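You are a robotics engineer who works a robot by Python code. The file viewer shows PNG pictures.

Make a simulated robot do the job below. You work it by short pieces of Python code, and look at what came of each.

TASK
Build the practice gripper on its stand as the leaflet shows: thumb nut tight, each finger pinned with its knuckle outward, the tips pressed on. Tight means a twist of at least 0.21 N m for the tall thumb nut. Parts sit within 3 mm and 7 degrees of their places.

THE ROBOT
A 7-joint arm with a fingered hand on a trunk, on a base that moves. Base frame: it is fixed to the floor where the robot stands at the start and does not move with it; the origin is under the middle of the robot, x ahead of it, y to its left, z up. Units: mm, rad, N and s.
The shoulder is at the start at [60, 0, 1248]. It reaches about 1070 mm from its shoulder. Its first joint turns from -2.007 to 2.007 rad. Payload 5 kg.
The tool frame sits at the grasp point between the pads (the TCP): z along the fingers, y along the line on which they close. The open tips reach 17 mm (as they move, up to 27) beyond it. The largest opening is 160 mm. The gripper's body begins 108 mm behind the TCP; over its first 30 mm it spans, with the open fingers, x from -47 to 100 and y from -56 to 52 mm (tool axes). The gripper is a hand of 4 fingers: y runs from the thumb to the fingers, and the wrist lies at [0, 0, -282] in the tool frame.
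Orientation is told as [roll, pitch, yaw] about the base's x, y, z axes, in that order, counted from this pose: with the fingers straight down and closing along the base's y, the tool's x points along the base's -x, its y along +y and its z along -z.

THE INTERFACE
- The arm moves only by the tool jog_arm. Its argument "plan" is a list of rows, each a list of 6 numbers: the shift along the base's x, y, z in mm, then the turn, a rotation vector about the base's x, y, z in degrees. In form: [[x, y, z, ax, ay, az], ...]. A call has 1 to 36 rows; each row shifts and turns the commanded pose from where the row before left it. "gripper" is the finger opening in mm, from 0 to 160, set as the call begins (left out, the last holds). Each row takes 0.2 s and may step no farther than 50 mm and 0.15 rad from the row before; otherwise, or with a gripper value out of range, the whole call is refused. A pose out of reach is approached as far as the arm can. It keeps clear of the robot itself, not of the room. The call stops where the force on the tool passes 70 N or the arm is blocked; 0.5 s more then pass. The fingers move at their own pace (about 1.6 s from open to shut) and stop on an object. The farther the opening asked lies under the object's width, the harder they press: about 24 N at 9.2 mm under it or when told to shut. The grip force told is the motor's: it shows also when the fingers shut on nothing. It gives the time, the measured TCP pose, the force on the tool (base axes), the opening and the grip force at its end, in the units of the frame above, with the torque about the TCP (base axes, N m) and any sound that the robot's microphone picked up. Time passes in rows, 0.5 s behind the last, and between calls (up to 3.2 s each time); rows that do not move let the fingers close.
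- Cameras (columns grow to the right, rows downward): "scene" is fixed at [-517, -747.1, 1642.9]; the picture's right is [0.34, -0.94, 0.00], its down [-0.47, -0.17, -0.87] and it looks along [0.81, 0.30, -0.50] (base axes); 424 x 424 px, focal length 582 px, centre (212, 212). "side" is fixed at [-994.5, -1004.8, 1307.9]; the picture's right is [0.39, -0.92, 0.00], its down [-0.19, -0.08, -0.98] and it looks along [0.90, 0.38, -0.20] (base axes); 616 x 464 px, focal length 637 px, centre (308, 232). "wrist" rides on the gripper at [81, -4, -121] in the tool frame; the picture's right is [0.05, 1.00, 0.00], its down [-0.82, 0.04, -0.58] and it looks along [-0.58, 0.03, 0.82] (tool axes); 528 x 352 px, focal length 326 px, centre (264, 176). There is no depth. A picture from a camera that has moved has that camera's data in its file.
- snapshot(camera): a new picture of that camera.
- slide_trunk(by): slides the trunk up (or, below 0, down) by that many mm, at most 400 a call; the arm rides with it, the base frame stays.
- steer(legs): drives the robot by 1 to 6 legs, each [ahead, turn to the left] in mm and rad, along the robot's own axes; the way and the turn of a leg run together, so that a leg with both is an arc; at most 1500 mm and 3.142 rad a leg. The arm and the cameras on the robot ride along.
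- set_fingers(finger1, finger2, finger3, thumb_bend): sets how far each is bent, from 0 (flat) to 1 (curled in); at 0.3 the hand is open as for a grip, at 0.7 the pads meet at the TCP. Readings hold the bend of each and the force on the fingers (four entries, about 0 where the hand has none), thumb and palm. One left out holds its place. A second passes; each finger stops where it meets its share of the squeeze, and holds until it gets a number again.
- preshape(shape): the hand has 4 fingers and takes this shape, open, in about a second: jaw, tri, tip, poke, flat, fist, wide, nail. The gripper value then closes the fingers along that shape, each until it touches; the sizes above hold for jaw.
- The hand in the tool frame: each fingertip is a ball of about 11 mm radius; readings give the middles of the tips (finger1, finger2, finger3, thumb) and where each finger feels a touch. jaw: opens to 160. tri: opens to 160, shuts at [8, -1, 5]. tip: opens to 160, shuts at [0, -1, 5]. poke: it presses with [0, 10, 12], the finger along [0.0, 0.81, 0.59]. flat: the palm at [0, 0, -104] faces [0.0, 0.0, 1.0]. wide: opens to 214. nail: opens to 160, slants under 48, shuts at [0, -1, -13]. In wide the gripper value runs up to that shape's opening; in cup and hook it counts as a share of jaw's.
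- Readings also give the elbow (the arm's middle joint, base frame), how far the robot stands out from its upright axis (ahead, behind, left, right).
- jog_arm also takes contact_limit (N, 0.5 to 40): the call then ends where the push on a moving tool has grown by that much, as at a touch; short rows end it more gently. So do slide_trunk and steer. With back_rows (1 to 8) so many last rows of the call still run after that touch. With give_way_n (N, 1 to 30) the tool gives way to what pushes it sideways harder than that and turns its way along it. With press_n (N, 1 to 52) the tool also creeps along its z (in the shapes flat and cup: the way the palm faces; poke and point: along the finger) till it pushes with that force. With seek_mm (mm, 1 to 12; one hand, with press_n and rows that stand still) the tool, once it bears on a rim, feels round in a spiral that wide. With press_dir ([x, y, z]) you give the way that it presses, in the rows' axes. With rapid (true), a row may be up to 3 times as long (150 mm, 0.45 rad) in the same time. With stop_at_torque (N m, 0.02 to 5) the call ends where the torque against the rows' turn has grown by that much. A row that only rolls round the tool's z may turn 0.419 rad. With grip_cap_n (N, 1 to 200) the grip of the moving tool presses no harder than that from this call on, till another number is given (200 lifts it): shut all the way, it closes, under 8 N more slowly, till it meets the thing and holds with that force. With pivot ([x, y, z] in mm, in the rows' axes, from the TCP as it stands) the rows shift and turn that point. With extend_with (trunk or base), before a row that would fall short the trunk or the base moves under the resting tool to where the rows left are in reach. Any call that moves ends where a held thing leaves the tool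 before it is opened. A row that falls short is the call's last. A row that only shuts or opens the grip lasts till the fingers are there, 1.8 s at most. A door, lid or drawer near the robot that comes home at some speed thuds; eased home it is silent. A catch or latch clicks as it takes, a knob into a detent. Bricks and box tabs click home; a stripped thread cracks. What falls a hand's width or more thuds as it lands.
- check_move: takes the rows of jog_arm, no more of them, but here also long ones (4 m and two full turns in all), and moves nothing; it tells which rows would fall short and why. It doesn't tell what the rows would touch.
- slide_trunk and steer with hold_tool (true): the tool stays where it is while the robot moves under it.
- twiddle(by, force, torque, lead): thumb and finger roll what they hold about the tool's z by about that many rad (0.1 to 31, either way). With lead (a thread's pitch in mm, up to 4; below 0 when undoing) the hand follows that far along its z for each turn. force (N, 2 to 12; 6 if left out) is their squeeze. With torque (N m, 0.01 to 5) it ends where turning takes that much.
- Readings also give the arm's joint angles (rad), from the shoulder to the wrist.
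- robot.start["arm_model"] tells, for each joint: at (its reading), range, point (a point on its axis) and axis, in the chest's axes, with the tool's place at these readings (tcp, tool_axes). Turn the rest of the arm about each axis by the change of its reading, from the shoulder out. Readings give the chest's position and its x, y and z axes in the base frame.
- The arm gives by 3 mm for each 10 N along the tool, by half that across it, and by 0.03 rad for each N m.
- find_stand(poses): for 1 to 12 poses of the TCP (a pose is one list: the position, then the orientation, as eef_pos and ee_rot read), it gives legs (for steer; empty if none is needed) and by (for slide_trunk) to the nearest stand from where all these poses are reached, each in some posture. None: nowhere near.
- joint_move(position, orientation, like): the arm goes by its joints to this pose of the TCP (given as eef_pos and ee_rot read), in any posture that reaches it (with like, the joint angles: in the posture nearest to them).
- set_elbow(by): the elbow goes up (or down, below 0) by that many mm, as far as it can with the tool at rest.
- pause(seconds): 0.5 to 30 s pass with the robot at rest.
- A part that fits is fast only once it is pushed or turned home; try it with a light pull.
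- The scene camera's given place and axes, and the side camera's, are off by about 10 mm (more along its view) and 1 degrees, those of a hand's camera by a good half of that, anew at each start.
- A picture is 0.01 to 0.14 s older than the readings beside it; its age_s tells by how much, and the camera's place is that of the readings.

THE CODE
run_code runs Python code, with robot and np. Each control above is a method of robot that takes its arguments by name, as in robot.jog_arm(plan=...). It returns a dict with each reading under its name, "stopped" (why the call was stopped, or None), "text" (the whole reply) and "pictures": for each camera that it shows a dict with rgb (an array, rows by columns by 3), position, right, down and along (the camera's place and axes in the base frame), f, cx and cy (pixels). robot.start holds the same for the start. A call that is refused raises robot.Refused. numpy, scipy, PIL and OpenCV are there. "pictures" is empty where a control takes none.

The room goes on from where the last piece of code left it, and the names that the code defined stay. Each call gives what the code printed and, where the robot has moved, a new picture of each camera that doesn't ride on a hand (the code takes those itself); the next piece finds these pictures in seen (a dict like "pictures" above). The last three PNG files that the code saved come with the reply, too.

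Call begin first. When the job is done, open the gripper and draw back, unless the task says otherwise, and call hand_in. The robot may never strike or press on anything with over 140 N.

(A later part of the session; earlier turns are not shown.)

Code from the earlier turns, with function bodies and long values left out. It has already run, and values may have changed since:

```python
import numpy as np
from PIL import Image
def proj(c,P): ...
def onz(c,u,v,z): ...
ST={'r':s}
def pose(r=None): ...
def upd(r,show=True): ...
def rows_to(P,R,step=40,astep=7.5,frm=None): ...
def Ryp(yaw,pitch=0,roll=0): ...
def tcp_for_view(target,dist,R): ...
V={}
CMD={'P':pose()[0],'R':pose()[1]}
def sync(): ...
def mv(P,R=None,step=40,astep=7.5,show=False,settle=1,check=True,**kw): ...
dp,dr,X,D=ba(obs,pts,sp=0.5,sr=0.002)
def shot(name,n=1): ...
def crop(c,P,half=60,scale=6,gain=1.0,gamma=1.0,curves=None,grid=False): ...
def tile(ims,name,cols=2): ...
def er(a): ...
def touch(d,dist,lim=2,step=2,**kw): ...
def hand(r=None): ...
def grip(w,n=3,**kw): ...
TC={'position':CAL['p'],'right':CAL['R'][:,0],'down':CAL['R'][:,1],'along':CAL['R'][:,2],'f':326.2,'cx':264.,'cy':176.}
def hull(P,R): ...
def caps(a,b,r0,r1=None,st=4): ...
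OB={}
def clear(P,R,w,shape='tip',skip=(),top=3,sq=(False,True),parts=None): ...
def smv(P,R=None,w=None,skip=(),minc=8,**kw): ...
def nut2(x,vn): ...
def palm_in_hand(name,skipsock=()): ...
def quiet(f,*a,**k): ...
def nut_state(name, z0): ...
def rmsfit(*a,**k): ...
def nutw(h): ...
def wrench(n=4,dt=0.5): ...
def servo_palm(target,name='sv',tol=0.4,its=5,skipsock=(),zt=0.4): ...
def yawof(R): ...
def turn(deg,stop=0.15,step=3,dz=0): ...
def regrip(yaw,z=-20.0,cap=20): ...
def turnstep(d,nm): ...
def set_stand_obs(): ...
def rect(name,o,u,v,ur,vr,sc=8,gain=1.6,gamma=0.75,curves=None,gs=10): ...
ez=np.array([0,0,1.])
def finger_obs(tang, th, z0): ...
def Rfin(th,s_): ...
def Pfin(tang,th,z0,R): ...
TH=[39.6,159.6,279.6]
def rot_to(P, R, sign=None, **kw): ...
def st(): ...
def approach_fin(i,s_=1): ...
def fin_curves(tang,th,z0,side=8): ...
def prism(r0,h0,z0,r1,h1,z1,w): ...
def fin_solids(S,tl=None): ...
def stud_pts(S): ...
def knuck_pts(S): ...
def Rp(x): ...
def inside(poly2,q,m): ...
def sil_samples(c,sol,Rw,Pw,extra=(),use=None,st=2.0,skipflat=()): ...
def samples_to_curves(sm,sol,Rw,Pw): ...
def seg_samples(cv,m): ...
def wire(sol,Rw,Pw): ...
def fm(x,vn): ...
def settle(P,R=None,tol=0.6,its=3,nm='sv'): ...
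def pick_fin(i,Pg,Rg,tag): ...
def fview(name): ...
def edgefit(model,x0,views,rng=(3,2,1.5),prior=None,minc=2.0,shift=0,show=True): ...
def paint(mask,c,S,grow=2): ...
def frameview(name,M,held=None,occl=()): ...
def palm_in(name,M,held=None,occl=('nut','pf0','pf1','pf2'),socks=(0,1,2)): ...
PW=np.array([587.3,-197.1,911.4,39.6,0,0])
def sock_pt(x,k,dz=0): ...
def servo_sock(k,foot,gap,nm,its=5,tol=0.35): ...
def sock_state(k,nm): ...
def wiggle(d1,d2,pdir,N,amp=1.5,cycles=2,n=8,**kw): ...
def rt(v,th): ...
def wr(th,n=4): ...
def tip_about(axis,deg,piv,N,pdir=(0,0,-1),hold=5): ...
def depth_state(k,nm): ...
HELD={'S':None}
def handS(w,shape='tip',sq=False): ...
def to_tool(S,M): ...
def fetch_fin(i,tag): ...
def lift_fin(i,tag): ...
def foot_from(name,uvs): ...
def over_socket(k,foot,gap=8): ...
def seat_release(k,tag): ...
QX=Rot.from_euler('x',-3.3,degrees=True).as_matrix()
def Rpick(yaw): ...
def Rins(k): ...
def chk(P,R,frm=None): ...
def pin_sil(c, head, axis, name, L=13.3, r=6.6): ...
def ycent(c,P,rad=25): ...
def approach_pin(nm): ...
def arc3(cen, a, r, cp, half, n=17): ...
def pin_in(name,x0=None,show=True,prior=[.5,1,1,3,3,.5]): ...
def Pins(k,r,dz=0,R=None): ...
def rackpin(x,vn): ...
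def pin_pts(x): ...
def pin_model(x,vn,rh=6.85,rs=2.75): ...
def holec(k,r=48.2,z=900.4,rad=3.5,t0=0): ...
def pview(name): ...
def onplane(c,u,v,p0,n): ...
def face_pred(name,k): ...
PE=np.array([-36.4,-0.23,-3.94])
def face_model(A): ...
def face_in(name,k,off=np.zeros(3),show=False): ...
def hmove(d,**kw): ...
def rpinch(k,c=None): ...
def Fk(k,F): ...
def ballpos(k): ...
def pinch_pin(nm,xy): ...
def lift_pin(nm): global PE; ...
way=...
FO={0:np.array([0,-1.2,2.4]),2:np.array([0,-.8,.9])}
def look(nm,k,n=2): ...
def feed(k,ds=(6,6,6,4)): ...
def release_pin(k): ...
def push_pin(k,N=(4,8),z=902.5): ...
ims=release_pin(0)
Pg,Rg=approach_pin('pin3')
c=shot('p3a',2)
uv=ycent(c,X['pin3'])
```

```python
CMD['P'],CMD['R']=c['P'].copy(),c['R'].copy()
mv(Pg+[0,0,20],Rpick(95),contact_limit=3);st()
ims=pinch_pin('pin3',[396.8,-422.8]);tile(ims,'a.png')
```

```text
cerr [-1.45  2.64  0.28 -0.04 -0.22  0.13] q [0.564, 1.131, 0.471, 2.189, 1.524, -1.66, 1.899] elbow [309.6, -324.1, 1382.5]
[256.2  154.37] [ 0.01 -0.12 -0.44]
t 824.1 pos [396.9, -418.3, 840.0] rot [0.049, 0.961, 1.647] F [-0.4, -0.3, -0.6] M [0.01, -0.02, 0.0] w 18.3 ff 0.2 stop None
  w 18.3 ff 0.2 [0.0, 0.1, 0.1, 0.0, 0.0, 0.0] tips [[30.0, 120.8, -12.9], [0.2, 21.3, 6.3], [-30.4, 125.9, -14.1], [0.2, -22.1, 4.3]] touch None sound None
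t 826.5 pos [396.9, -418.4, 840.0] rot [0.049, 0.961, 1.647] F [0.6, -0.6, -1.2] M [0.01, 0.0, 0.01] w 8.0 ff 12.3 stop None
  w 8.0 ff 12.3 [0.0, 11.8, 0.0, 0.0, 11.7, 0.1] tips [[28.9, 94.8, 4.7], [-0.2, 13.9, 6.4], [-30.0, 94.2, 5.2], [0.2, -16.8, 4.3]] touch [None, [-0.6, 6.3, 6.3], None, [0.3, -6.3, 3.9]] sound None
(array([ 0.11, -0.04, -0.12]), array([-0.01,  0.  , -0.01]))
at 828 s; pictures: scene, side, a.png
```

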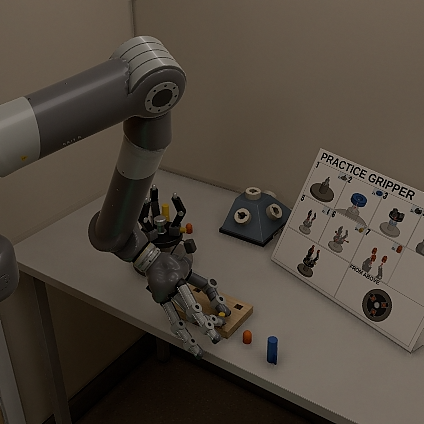

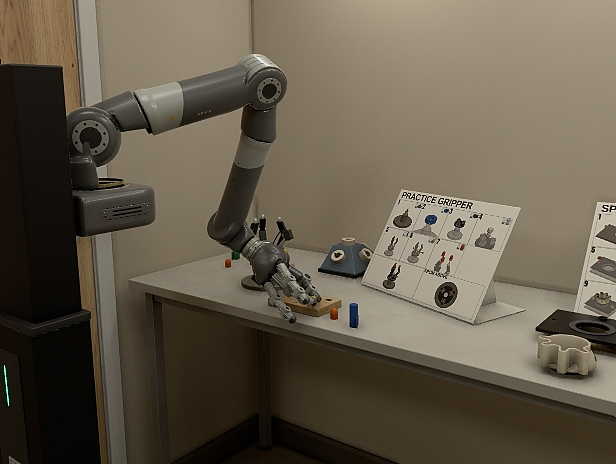

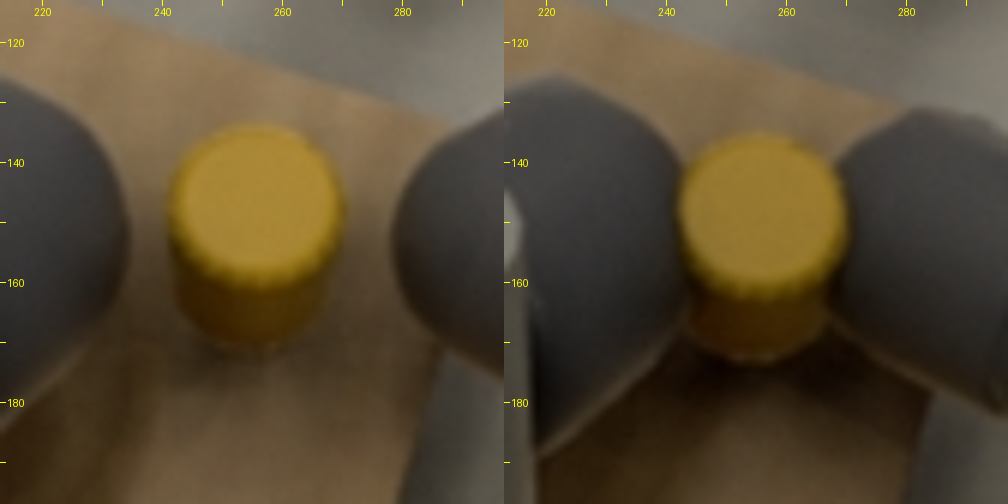

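```python
lift_pin('pin3')
smv(CMD['P']+[0,0,40],step=15);smv([430,-370,965],Rpick(95),step=20);st()
def plan(way,extra=()):
    rows=[];f=(CMD['P'],CMD['R'])
    for P_,R_ in list(way)+list(extra):
        P_=np.array(P_,float);rows+=rows_to(P_,R_,100,15,frm=f);f=(P_,R_)
    return robot.check_move(plan=rows)['text'][:420]
way1=[([470,-340,985],Ryp(50,10)@QX),([470,-220,960],Ryp(0,-20)@QX),(Pins(1,108,20),Rins(1))]
for P_,R_ in way1: print(hull(np.array(P_,float),R_),clear(np.array(P_,float),R_,10,top=2))
print(plan(way1,[(Pins(1,98),Rins(1)),(Pins(1,57),Rins(1))]))
print(ST['r'].keys())
```

```text
10 [0.8, -1.2, -0.4] None 8.0
14 [-0.6, 0.8, 0.2] None 8.0
18 [-0.6, 0.5, -0.4] None 8.0
fit [-5.08 -0.21 -4.26  0.44  0.04 24.72] rms px 0.27 n 44 shifts 
(array([-5.08, -0.21, -4.26]), array([-1.  , -0.01,  0.  ]), array([-37.  ,  -0.46,  -4.23]))
cerr [-0.6  -0.8  -0.6  -0.16 -0.23 -0.21] q [0.51, 0.881, 0.623, 2.253, 1.791, -1.644, 1.763] elbow [291.2, -275.7, 1471.2]
{'back': 374, 'left': 452, 'zmin': 953, 'leaf': 186} [(120.3, 'held', 'pf2'), (122.3, 'f3', 'pf1')]
{'back': 451, 'left': 315, 'zmin': 921, 'leaf': 260} [(40.3, 'held', 'pf1'), (48.2, 'f3', 'pf1')]
{'back': 472, 'left': 257, 'zmin': 877, 'leaf': 303} [(17.4, 'held', 'pf1'), (26.4, 'held', 'sock1')]
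every row is in reach
fingertips at the last pose, as now bent (base frame): [[541.0, -77.0, 888.0], [539.0, -162.0, 900.0], [587.0, -95.0, 922.0], [528.0, -191.0, 900.0]]
dict_keys(['stopped', 'text', 'clock', 'eef_pos', 'ee_rot', 'force', 'moment', 'width', 'finger_force', 'shape', 'bend', 'finger forces', 'fingertips', 'touch', 'joint angles', 'elbow', "joints allow a turn about the tool's z of", 'trunk travel left (down, up)', 'robot x, y, heading', 'stands out', 'chest position', 'chest axes', 'pictures'])
at 834 s; pictures: scene, side, a.png
```

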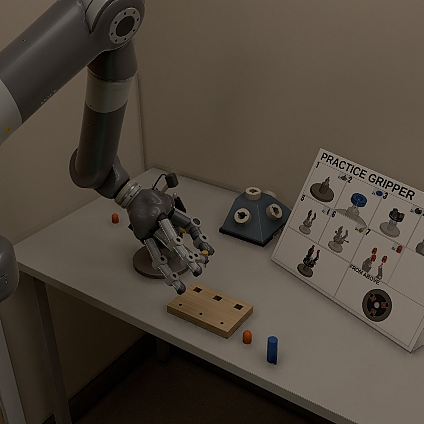

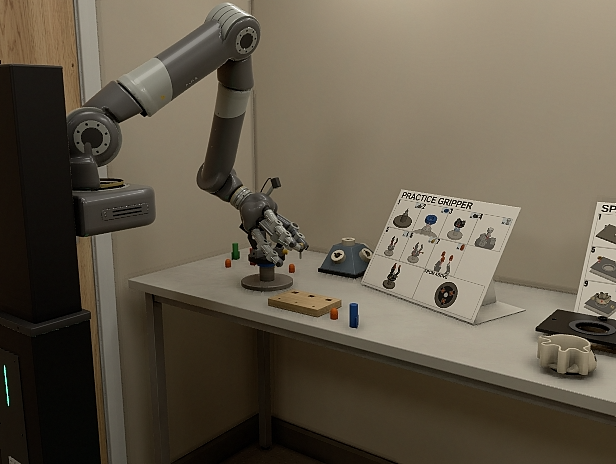

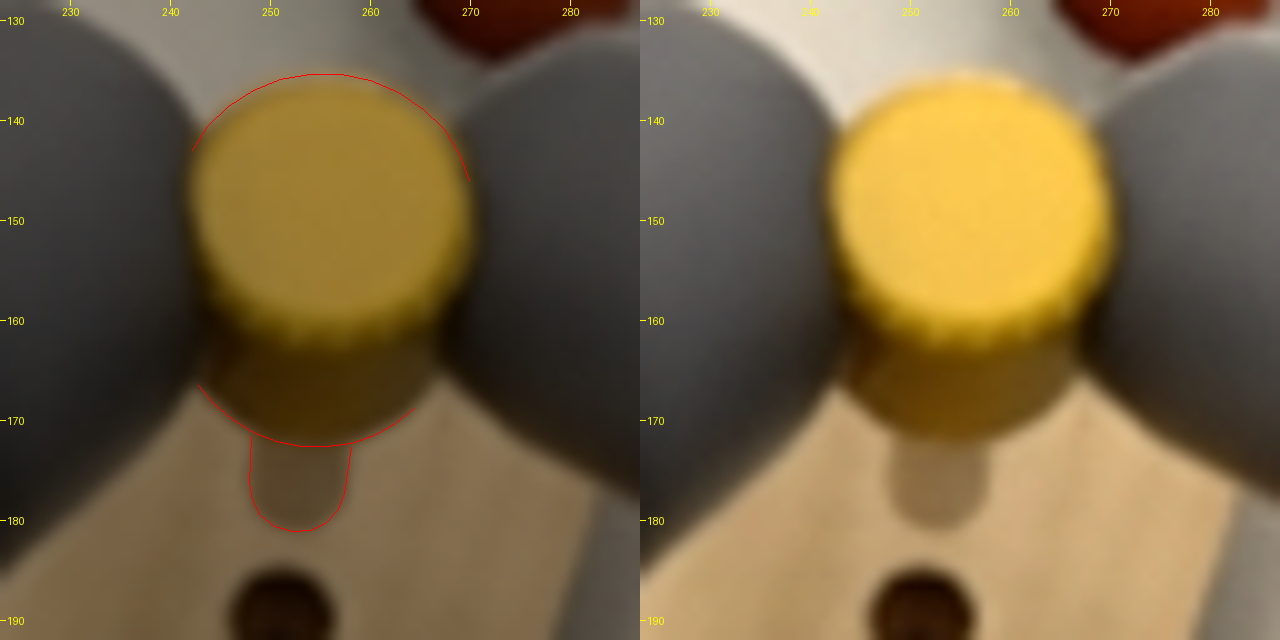

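```python
for P_,R_ in way1: smv(P_,R_,step=20,astep=5);st()
smv(Pins(1,98,0),step=10,contact_limit=3);st()
c=shot('i0',4);hand()
FO[1]=np.zeros(3)
xf,pv=face_in('i0',1,show=True);print(xf-PE,ST['fpred']-PE)
tile([crop(pv,(252,182),32,12,gain=3,gamma=.8),crop(pv,(252,182),32,12,gain=3,gamma=.8,curves=ST['fc'])],'a.png')
Image.fromarray(c['rgb']).resize((1056,704),Image.BICUBIC).save('b.png')
```

```text
cerr [ 0.9   1.2  -0.3  -0.2  -0.02 -0.41] q [0.956, 0.883, 0.983, 1.868, 2.51, -1.304, 1.33] elbow [184.4, -352.4, 1475.7]
cerr [-0.9   1.3  -2.3   0.13  0.35 -0.53] q [0.859, 0.562, 0.709, 2.361, 2.023, -0.164, 2.211] elbow [169.3, -266.6, 1557.8]
cerr [ 0.9   3.17 -1.63 -0.07 -0.1  -0.07] q [-0.541, 0.649, -0.431, 2.557, 2.784, 0.735, 1.901] elbow [303.8, -15.7, 1536.2]
cerr [-0.08  2.45 -1.13 -0.07  0.02 -0.22] q [-0.586, 0.747, -0.478, 2.512, 2.723, 0.78, 1.983] elbow [324.5, 3.3, 1509.9]
  w 8.0 ff 12.5 [0.1, 11.3, 0.1, 0.0, 11.3, 0.0] tips [[28.9, 94.8, 4.7], [-0.2, 13.9, 6.4], [-29.0, 93.8, 5.3], [0.2, -16.8, 4.3]] touch [None, [-0.1, 6.7, 5.8], None, [-0.1, -7.3, 4.5]] sound None
fit [-53.9    2.91  -2.79] rms px 0.42 n 31 shifts 
[-16.9    3.37   1.44] [-15.11   2.6    1.29]
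at 844 s; pictures: scene, side, a.png, b.png
```

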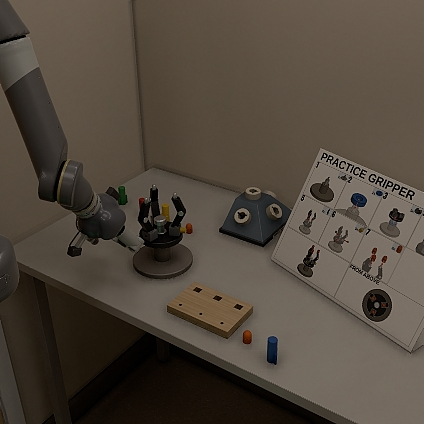

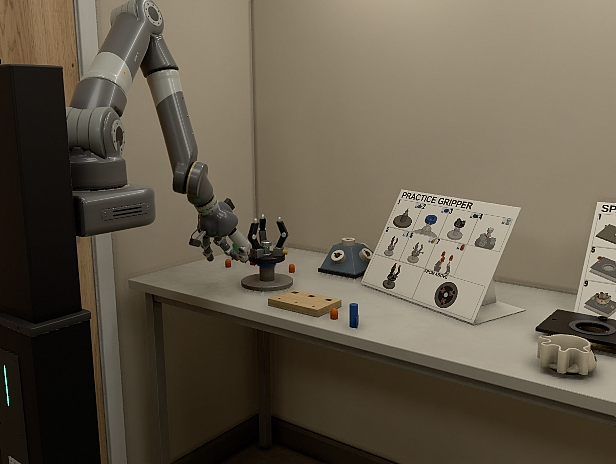

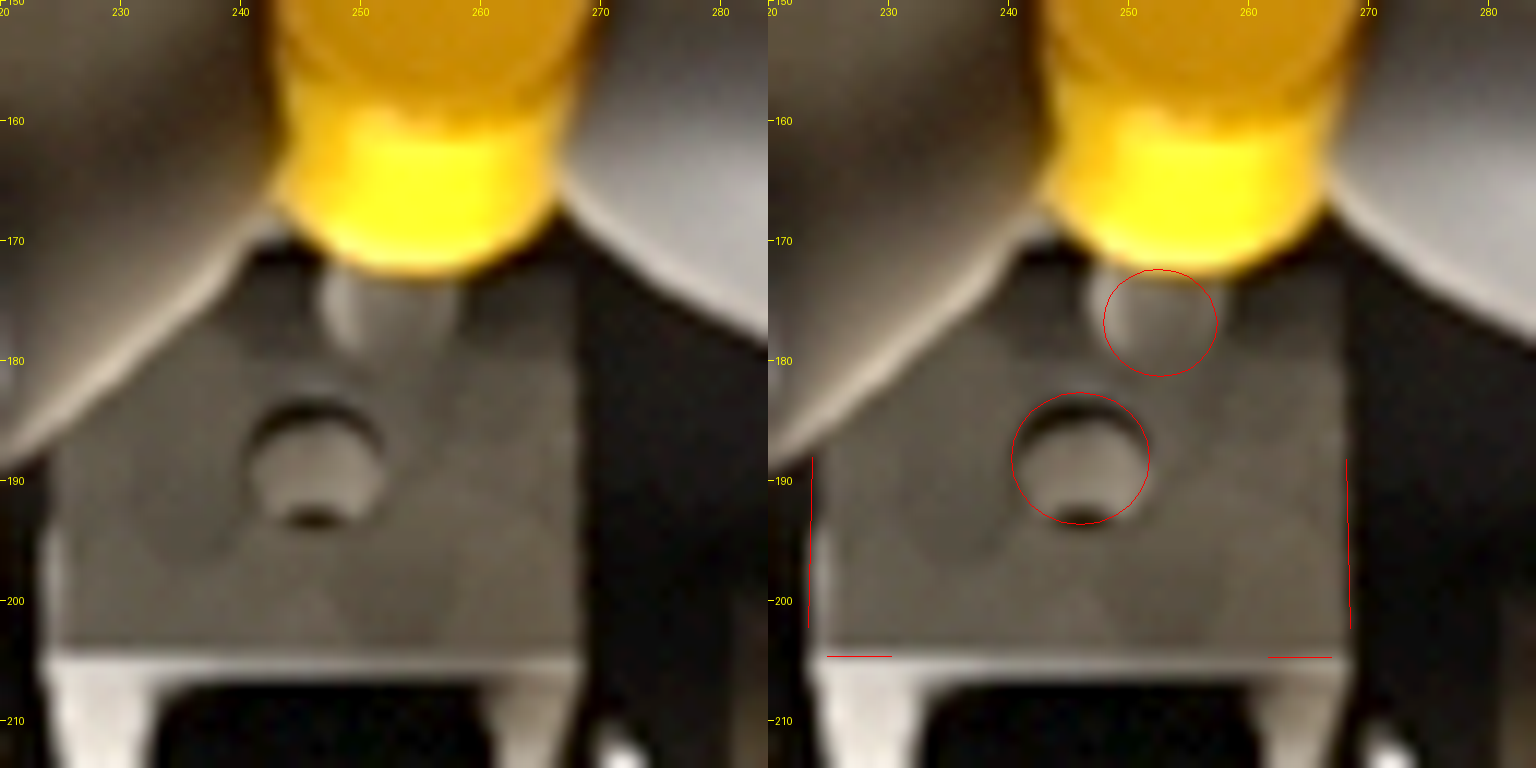

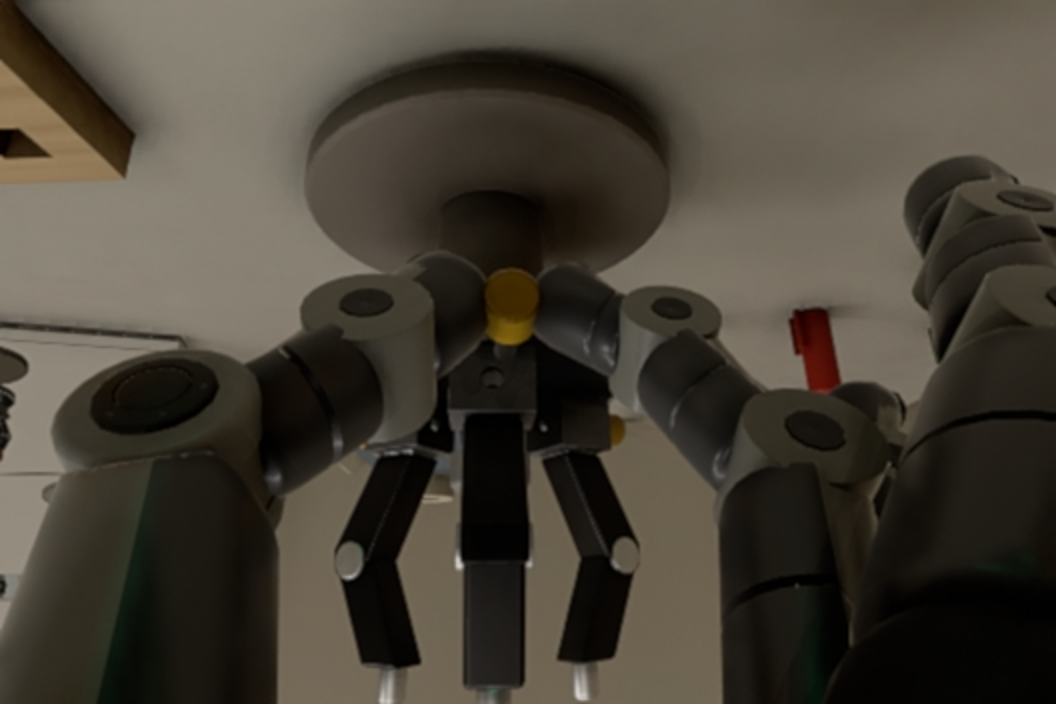

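```python
FO[1]=np.array([-1.0,.7,.4])
e,im0=look('i0',1,3)
hmove([e[0]+5,e[1],e[2]+.1],step=4,contact_limit=3)
for it in range(4):
    e,im1=look('i1',1,3)
    if abs(e[1])<.45 and abs(e[2])<.45: break
    if it<3: hmove([0,e[1]*.75,e[2]*.75])
tile([im0,im1,crop('i1',(252,178),36,7,gain=3,gamma=.8)],'a.png',3)
```

```text
i0 hole-end [-16.93   3.38   1.42] pred [-16.11   3.3    1.69] (0.28, 31) F [0.1, 0.5, 0.9]
i1 hole-end [-3.48  0.57 -0.7 ] pred [-3.2  -0.17 -1.23] (0.29, 28) F [0.3, 0.1, -0.6]
i1 hole-end [-3.44  0.57 -0.9 ] pred [-3.37 -0.15 -1.25] (0.19, 26) F [0.9, -0.2, 0.2]
i1 hole-end [-4.2  -1.16  0.01] pred [-4.02 -1.98 -0.38] (0.17, 30) F [0.7, -0.1, 0.5]
i1 hole-end [-5.94 -1.05  0.74] pred [-3.74 -1.59  0.25] (0.45, 31) F [0.0, -0.6, -0.1]
at 847 s; pictures: scene, side, a.png
```

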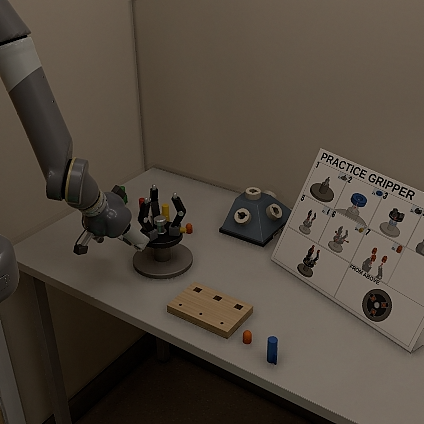

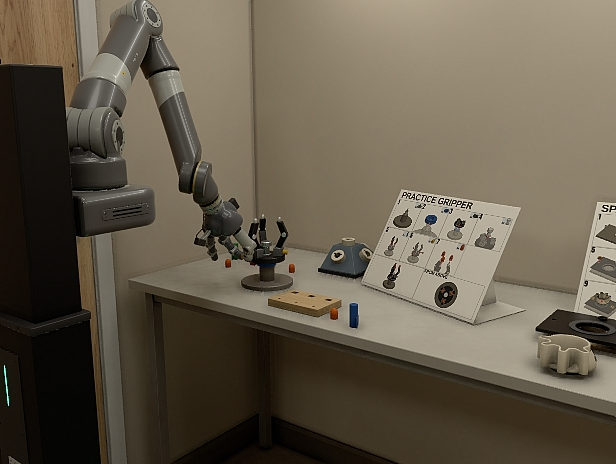

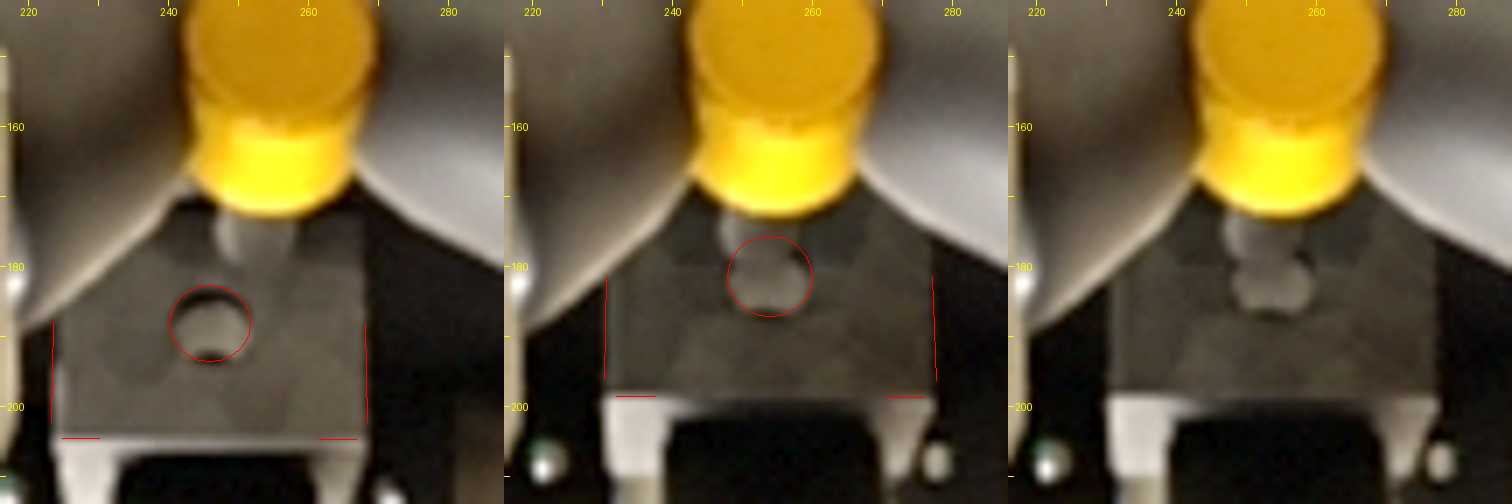

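```python
hmove([-2.2,-.6,.6],step=1,contact_limit=3);e,im0=look('i1',1,3)
tile([im0,crop('i1',(252,178),36,7,gain=3,gamma=.8)],'a.png',2)
```

```text
i1 hole-end [-2.43  0.63  0.56] pred [-2.    0.34 -0.13] (0.22, 29) F [0.7, 0.5, 0.0]
at 848 s; pictures: scene, side, a.png
```

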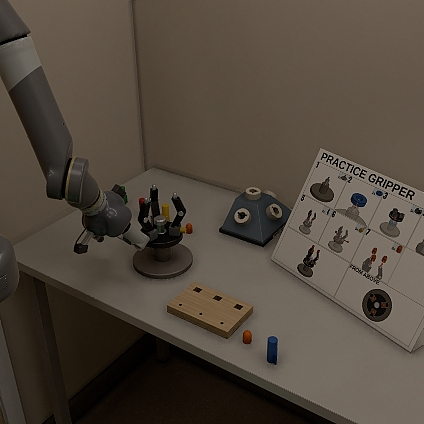

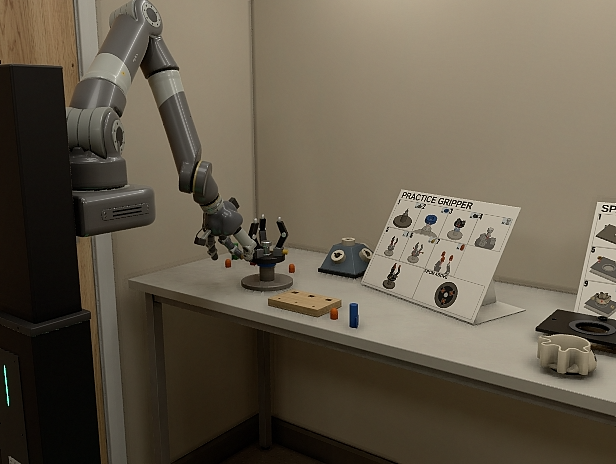

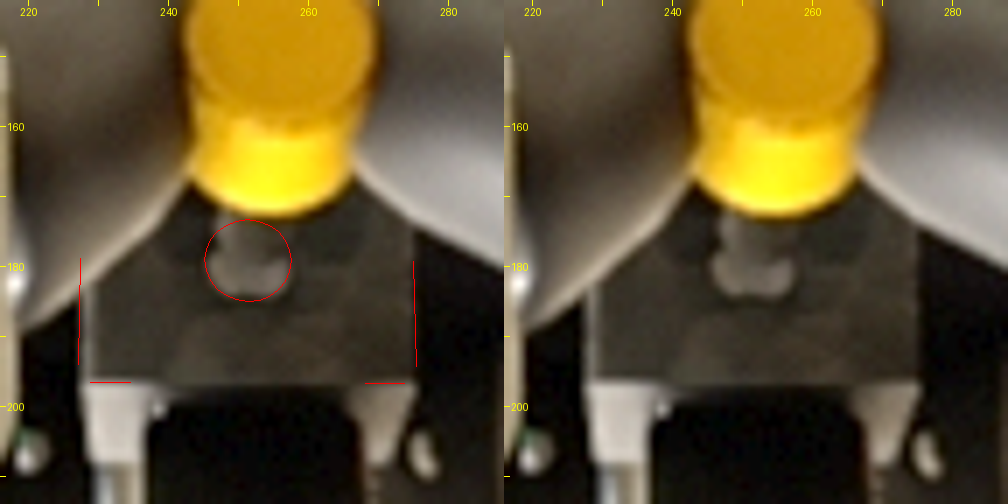

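```python
r=hmove([-5.5,.35,.4],step=1,contact_limit=2.5);print(r['stopped'])
e,im0=look('i1',1,3);print(Fk(1,wrench(2)[0]))
tile([im0,crop('i1',(252,178),36,7,gain=3,gamma=.8)],'a.png',2)
```

```text
None
i1 hole-end [ 3.37 -0.57  0.03] pred [ 3.8  -0.72 -0.65] (0.24, 28) F [0.9, 0.4, -0.4]
[-0.06 -0.02  0.  ]
at 850 s; pictures: scene, side, a.png
```

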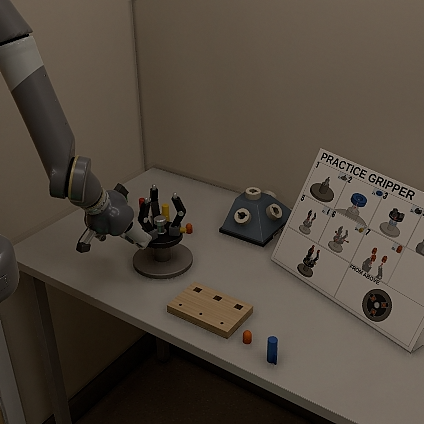

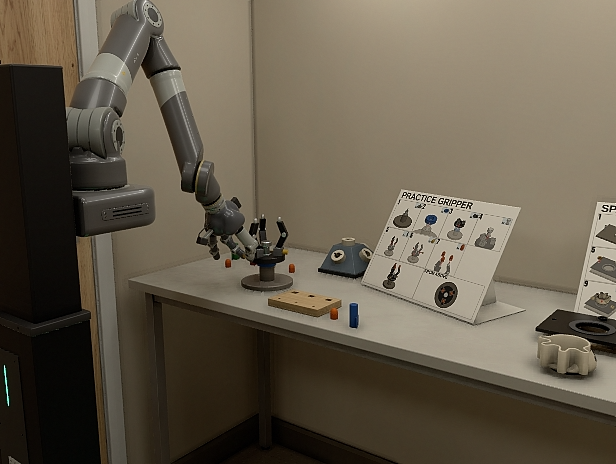

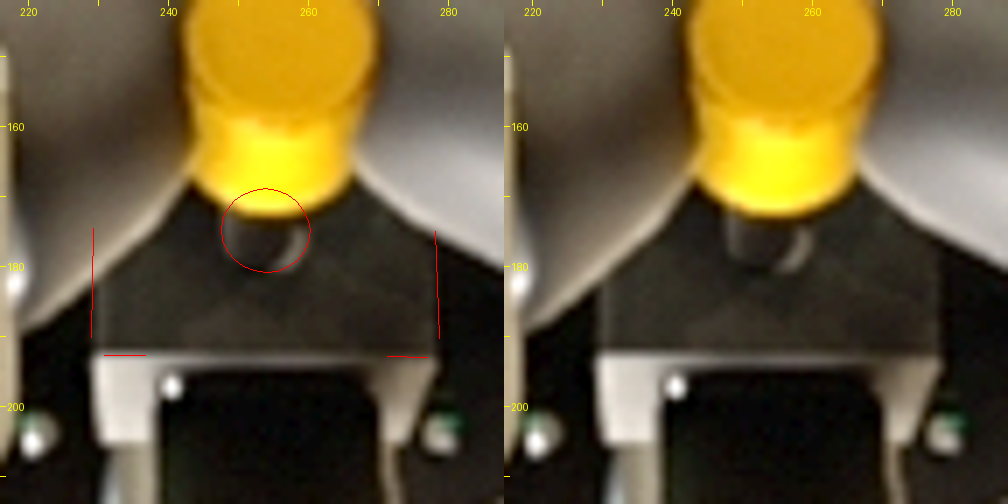

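```python
hmove([-1,-.3,0],step=1,contact_limit=3)
feed(1,(5,5,5,6));hand()
```

```text
t 852.4 pos [517.1, -172.6, 906.5] rot [0.056, -0.612, -0.356] F [-0.5, 0.4, 0.2] M [-0.03, 0.0, 0.04] w 8.0 ff 12.0 stop None
i4 hole-end [10.96 -1.26 -0.01] pred [10.97 -0.32 -1.12] (0.22, 24) F [-0.5, 0.4, 0.2]
    [ 70.42   1.66 902.09] [-0.12  0.04 -0.1 ]
t 854.6 pos [520.2, -172.5, 904.5] rot [0.056, -0.612, -0.356] F [0.8, -0.2, -0.5] M [0.0, -0.01, 0.0] w 8.0 ff 11.7 stop None
i4 hole-end [14.16  1.11  0.43] pred [14.14  1.33  0.45] (0.11, 26) F [0.8, -0.2, -0.5]
    [ 67.24   0.02 900.52] [-0.1   0.16 -0.23]
t 857.2 pos [526.0, -175.4, 905.0] rot [0.057, -0.612, -0.356] F [-0.1, -0.4, 0.0] M [0.0, 0.01, -0.02] w 8.0 ff 12.5 stop None
i4 hole-end [19.59  0.22  1.05] pred [19.58 -0.   -0.06] (0.12, 23) F [-0.1, -0.4, 0.0]
    [ 61.8    1.36 901.06] [ 0.22  0.14 -0.08]
t 859.8 pos [526.5, -175.1, 904.7] rot [0.057, -0.612, -0.356] F [-1.7, 0.1, -0.8] M [-0.03, 0.01, 0.0] w 8.0 ff 12.0 stop stopped in row 6: the force on the tool changed by as much as was asked; the commanded pose now lies on the row's line, as far along as the tool got
i4 hole-end [21.36  0.73  0.51] pred [21.33  0.98  0.55] (0.21, 23) F [-1.7, 0.1, -0.8]
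    [ 60.05   0.39 900.44] [ 0.73  0.03 -0.23]
  w 8.0 ff 12.1 [0.0, 12.4, 0.0, 0.1, 11.5, 0.0] tips [[28.9, 94.8, 4.7], [-0.2, 13.9, 6.4], [-29.0, 93.8, 5.3], [0.2, -16.8, 4.3]] touch [None, [0.3, 6.9, 7.2], None, [0.1, -7.2, 3.9]] sound None
at 861 s; pictures: scene, side, a.png
```

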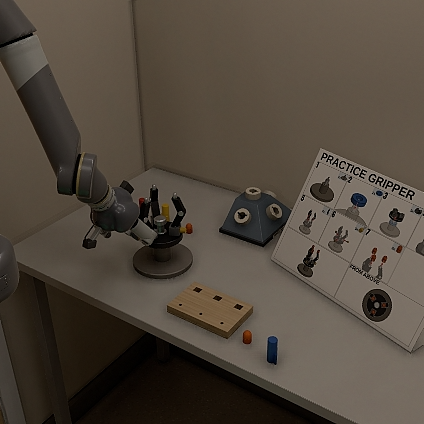

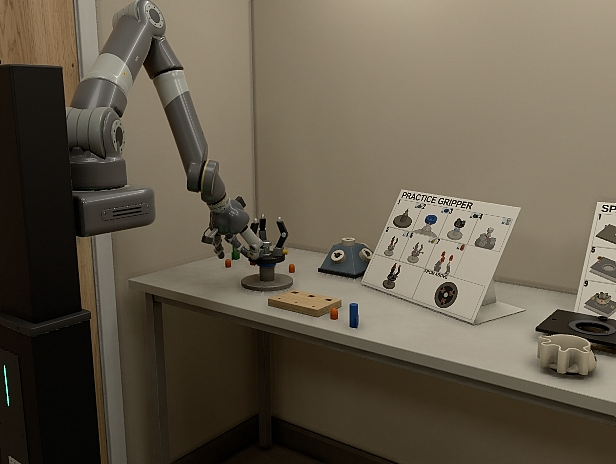

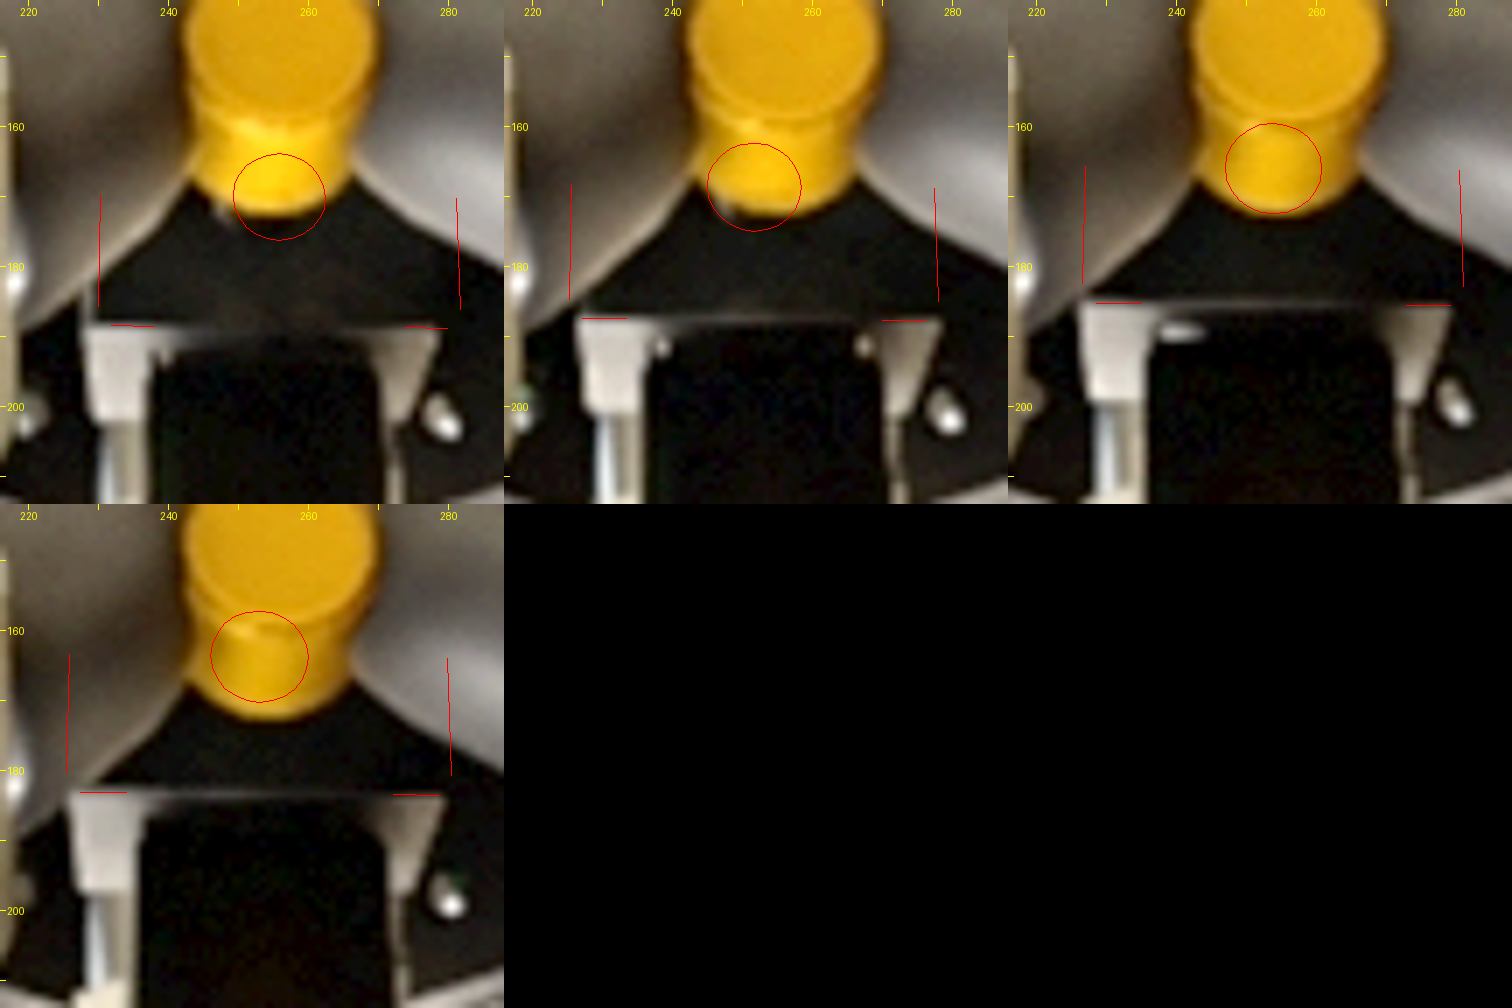

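```python
ims=release_pin(1)
push_pin(1,z=902)
mv(Pins(1,88,1),step=10,contact_limit=3)
c=shot('i8',3);ims.append(crop(c,(252,180),42,6,gain=2.5,gamma=.8));tile(ims,'a.png',3);st()
```

```text
t 862.5 pos [526.7, -175.1, 904.6] rot [0.056, -0.613, -0.357] F [0.3, 0.0, 0.2] M [0.01, 0.0, 0.0] w 16.1 ff 0.1 stop None
  w 16.1 ff 0.1 [0.1, 0.1, 0.0, 0.1, 0.1, 0.0] tips [[30.1, 123.5, -13.5], [-0.9, 18.2, 6.0], [-29.5, 122.3, -11.7], [0.0, -20.4, 4.4]] touch None sound None
t 864.0 pos [526.7, -175.1, 904.6] rot [0.056, -0.613, -0.356] F [-0.3, -0.8, 0.3] M [-0.02, 0.03, 0.0] w 30.2 ff 0.1 stop None
  w 30.2 ff 0.1 [0.0, 0.0, 0.0, 0.1, 0.1, 0.1] tips [[30.8, 123.8, -15.1], [0.3, 25.3, 5.8], [-29.7, 119.2, -9.9], [0.2, -27.3, 3.8]] touch None sound None
[(14.2, 'f2', 'sock1'), (16.5, 'f2', 'disc'), (16.8, 'f2', 'pf1'), (29.2, 'th', 'disc')]
[ 86.     2.67 900.93]
t 872.1 pos [504.6, -195.6, 906.4] rot [0.056, -0.61, -0.358] F [-1.5, 0.8, -0.1] M [0.02, 0.02, -0.01] w 29.0 ff 0.0 stop stopped in row 16: the force on the tool changed by as much as was asked; the commanded pose now lies on the row's line, as far along as the tool got
touch [ 74.31   1.36 901.83] [1.49 0.16 0.13]
  w 29.5 ff 0.1 [0.1, 1.3, 0.0, 0.1, 0.0, 0.0] tips [[30.8, 123.8, -15.1], [-0.1, 25.5, 6.1], [-30.1, 124.4, -15.0], [0.2, -27.3, 3.8]] touch [None, [-5.7, 24.5, 17.8], None, None] sound None
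4 [ 75.45   2.88 902.69] [3.54 0.18 0.03] None None [0.2, 23.9, 5.6] [None, [-6.0, 24.4, 18.4], None, None]
8 [ 74.36   3.18 901.2 ] [7.17 0.18 0.26] None None [0.2, 23.9, 5.6] [None, [-5.9, 23.2, 17.9], None, None]
cerr [ 5.55  1.14 -2.43 -0.06 -0.16 -0.46] q [-0.607, 0.761, -0.513, 2.475, 2.684, 0.752, 2.046] elbow [327.9, 9.6, 1506.7]
at 879 s; pictures: scene, side, a.png
```

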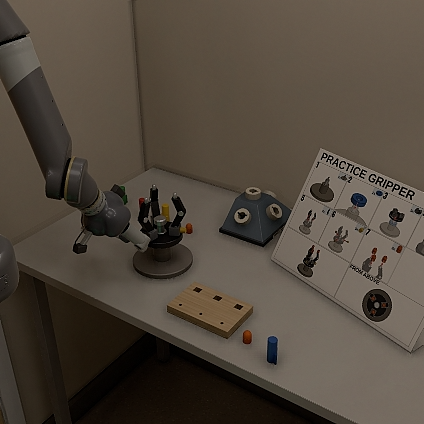

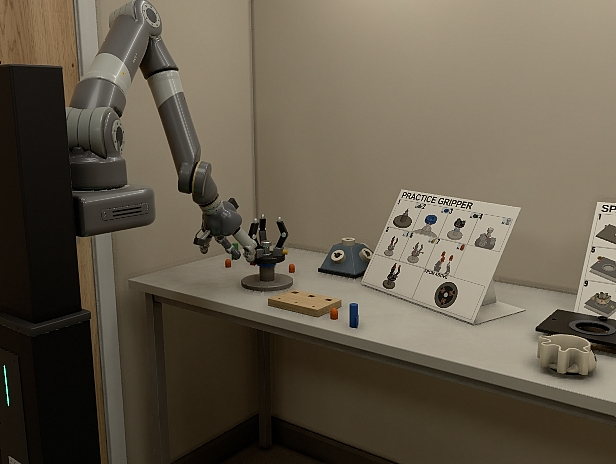

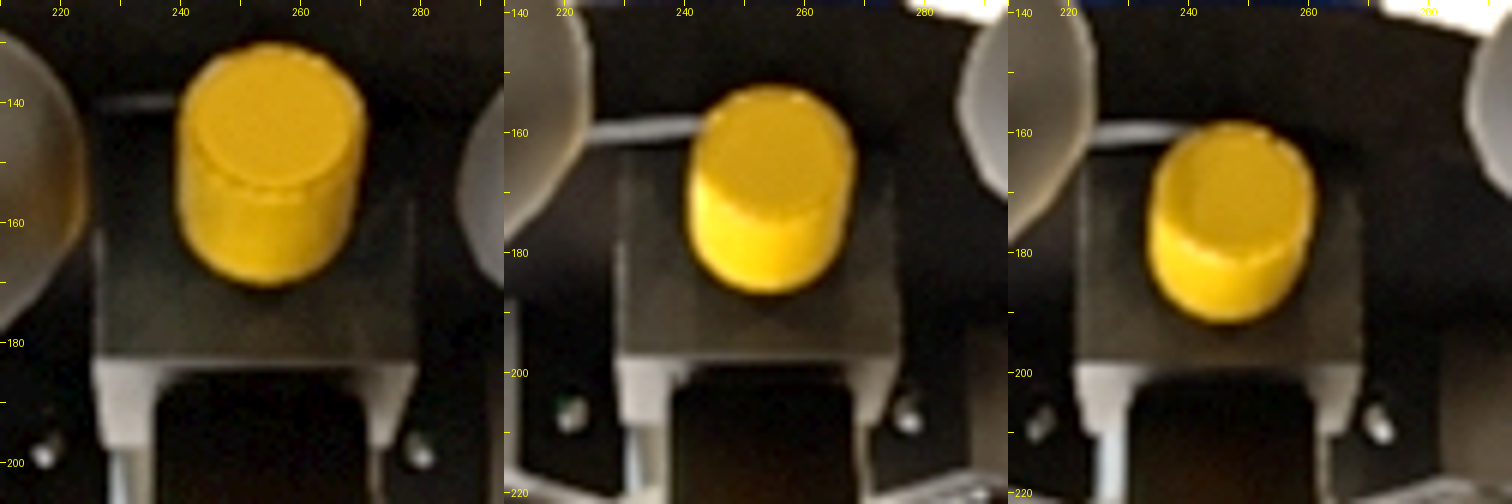

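```python
def resync(n=1):
    c=shot('rs',1);CMD['P'],CMD['R']=c['P'].copy(),c['R'].copy()
resync()
smv(Pins(1,106,5),Rins(1),step=10,minc=4)
smv([475,-210,975],Ryp(0,-15),step=20,astep=5);st()
smv([475,-260,1050],Ryp(20,10),step=20,astep=5,gripper=70);st()
T=np.r_[PW[:2],960]
for i,(yaw,pit) in enumerate([(30,25),(90,30),(150,15),(90,-10)]):
    R=Ryp(yaw,pit);P=tcp_for_view(T,250,R);print(P,clear(P,R,70,top=2),hull(P,R))
```

```text
cerr [-1.7  -0.6   1.1   0.17 -0.01 -0.18] q [-0.724, 0.614, -0.944, 2.323, 1.185, 0.677, 2.99] elbow [273.4, 10.2, 1551.8]
cerr [-1.2  -1.3   0.1   0.08 -0.06  0.1 ] q [-0.86, 1.018, -1.37, 1.916, 0.48, 1.473, 2.827] elbow [343.1, 85.9, 1446.2]
[ 568.73 -212.56 1062.31] [(51.3, 'f2', 'pf1'), (52.2, 'th', 'pf2')] {'back': 264, 'left': 257, 'zmin': 1026, 'leaf': 195}
[ 591.41 -211.9  1064.  ] [(58.6, 'f3', 'pf1'), (60.3, 'f2', 'pf1')] {'back': 296, 'left': 215, 'zmin': 1024, 'leaf': 188}
[ 625.05 -214.15 1056.62] [(47.1, 'f2', 'pf2'), (51.1, 'th', 'pf0')] {'back': 301, 'left': 293, 'zmin': 1027, 'leaf': 214}
[ 591.41 -275.29 1030.15] [(48.7, 'th', 'pf2'), (52.5, 'f2', 'pf2')] {'back': 278, 'left': 406, 'zmin': 1005, 'leaf': 132}
at 885 s; pictures: scene, side
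```

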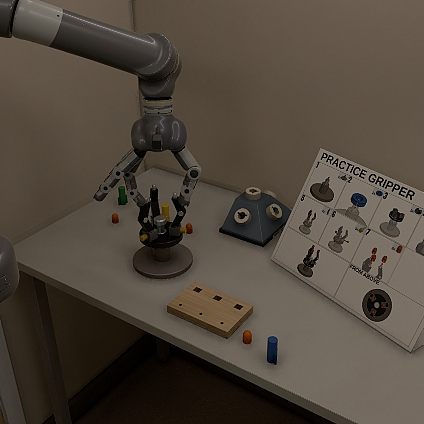

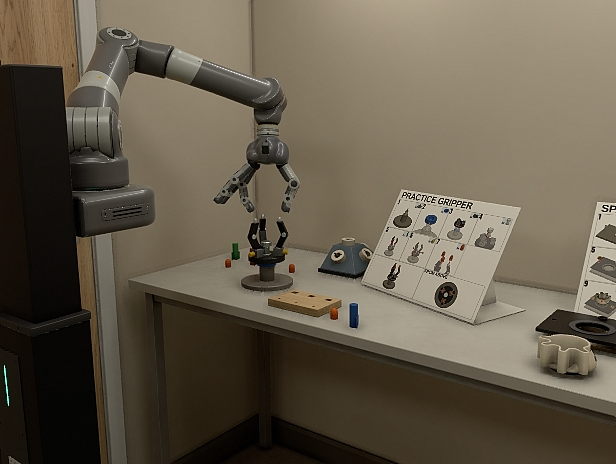

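```python
def vpose(T,yaw,pit,d,v=130,u=264):
    R=Ryp(yaw,pit);a=TC['along']+TC['down']*(v-176)/326.2+TC['right']*(u-264)/326.2;a/=np.linalg.norm(a)
    return np.array(T)-R@(TC['position']+a*d),R
smv([490,-260,1075],step=20)
for i,(yaw,pit) in enumerate([(25,22),(70,22),(130,10),(100,-12)]):
    P,R=vpose(T,yaw,pit,255);P[2]=max(P[2],1045)
    try: smv(P,R,step=25,astep=6,minc=20)
    except RuntimeError as e: print(i,e);continue
    st();shot('s%d'%i,3)
tile([np.array(Image.fromarray((255*(V['s%d'%i]['rgb']/255.)**.75).astype(np.uint8)).resize((792,528),Image.BICUBIC)) for i in range(4) if 's%d'%i in V],'a.png',2)
```

```text
cerr [ 0.26 -0.23  1.65 -0.17  0.24 -0.17] q [-0.82, 1.344, -1.492, 1.368, 0.272, 2.056, 2.782] elbow [382.8, 97.9, 1331.7]
cerr [-2.23 -0.93  0.65  0.05 -0.02 -0.04] q [-1.042, 1.253, -1.466, 1.642, 0.456, 1.529, 2.297] elbow [335.1, 160.3, 1364.6]
cerr [-3.07 -1.68  2.32  0.04 -0.26 -0.07] q [-0.916, 0.857, -1.192, 1.82, 0.593, 1.108, 1.286] elbow [304.4, 83.5, 1492.5]
cerr [-0.47 -1.4   0.29 -0.42  0.27 -0.12] q [-0.515, 0.977, -1.065, 1.515, 0.48, 1.649, 1.487] elbow [372.2, -18.2, 1446.5]
at 894 s; pictures: scene, side, a.png
```

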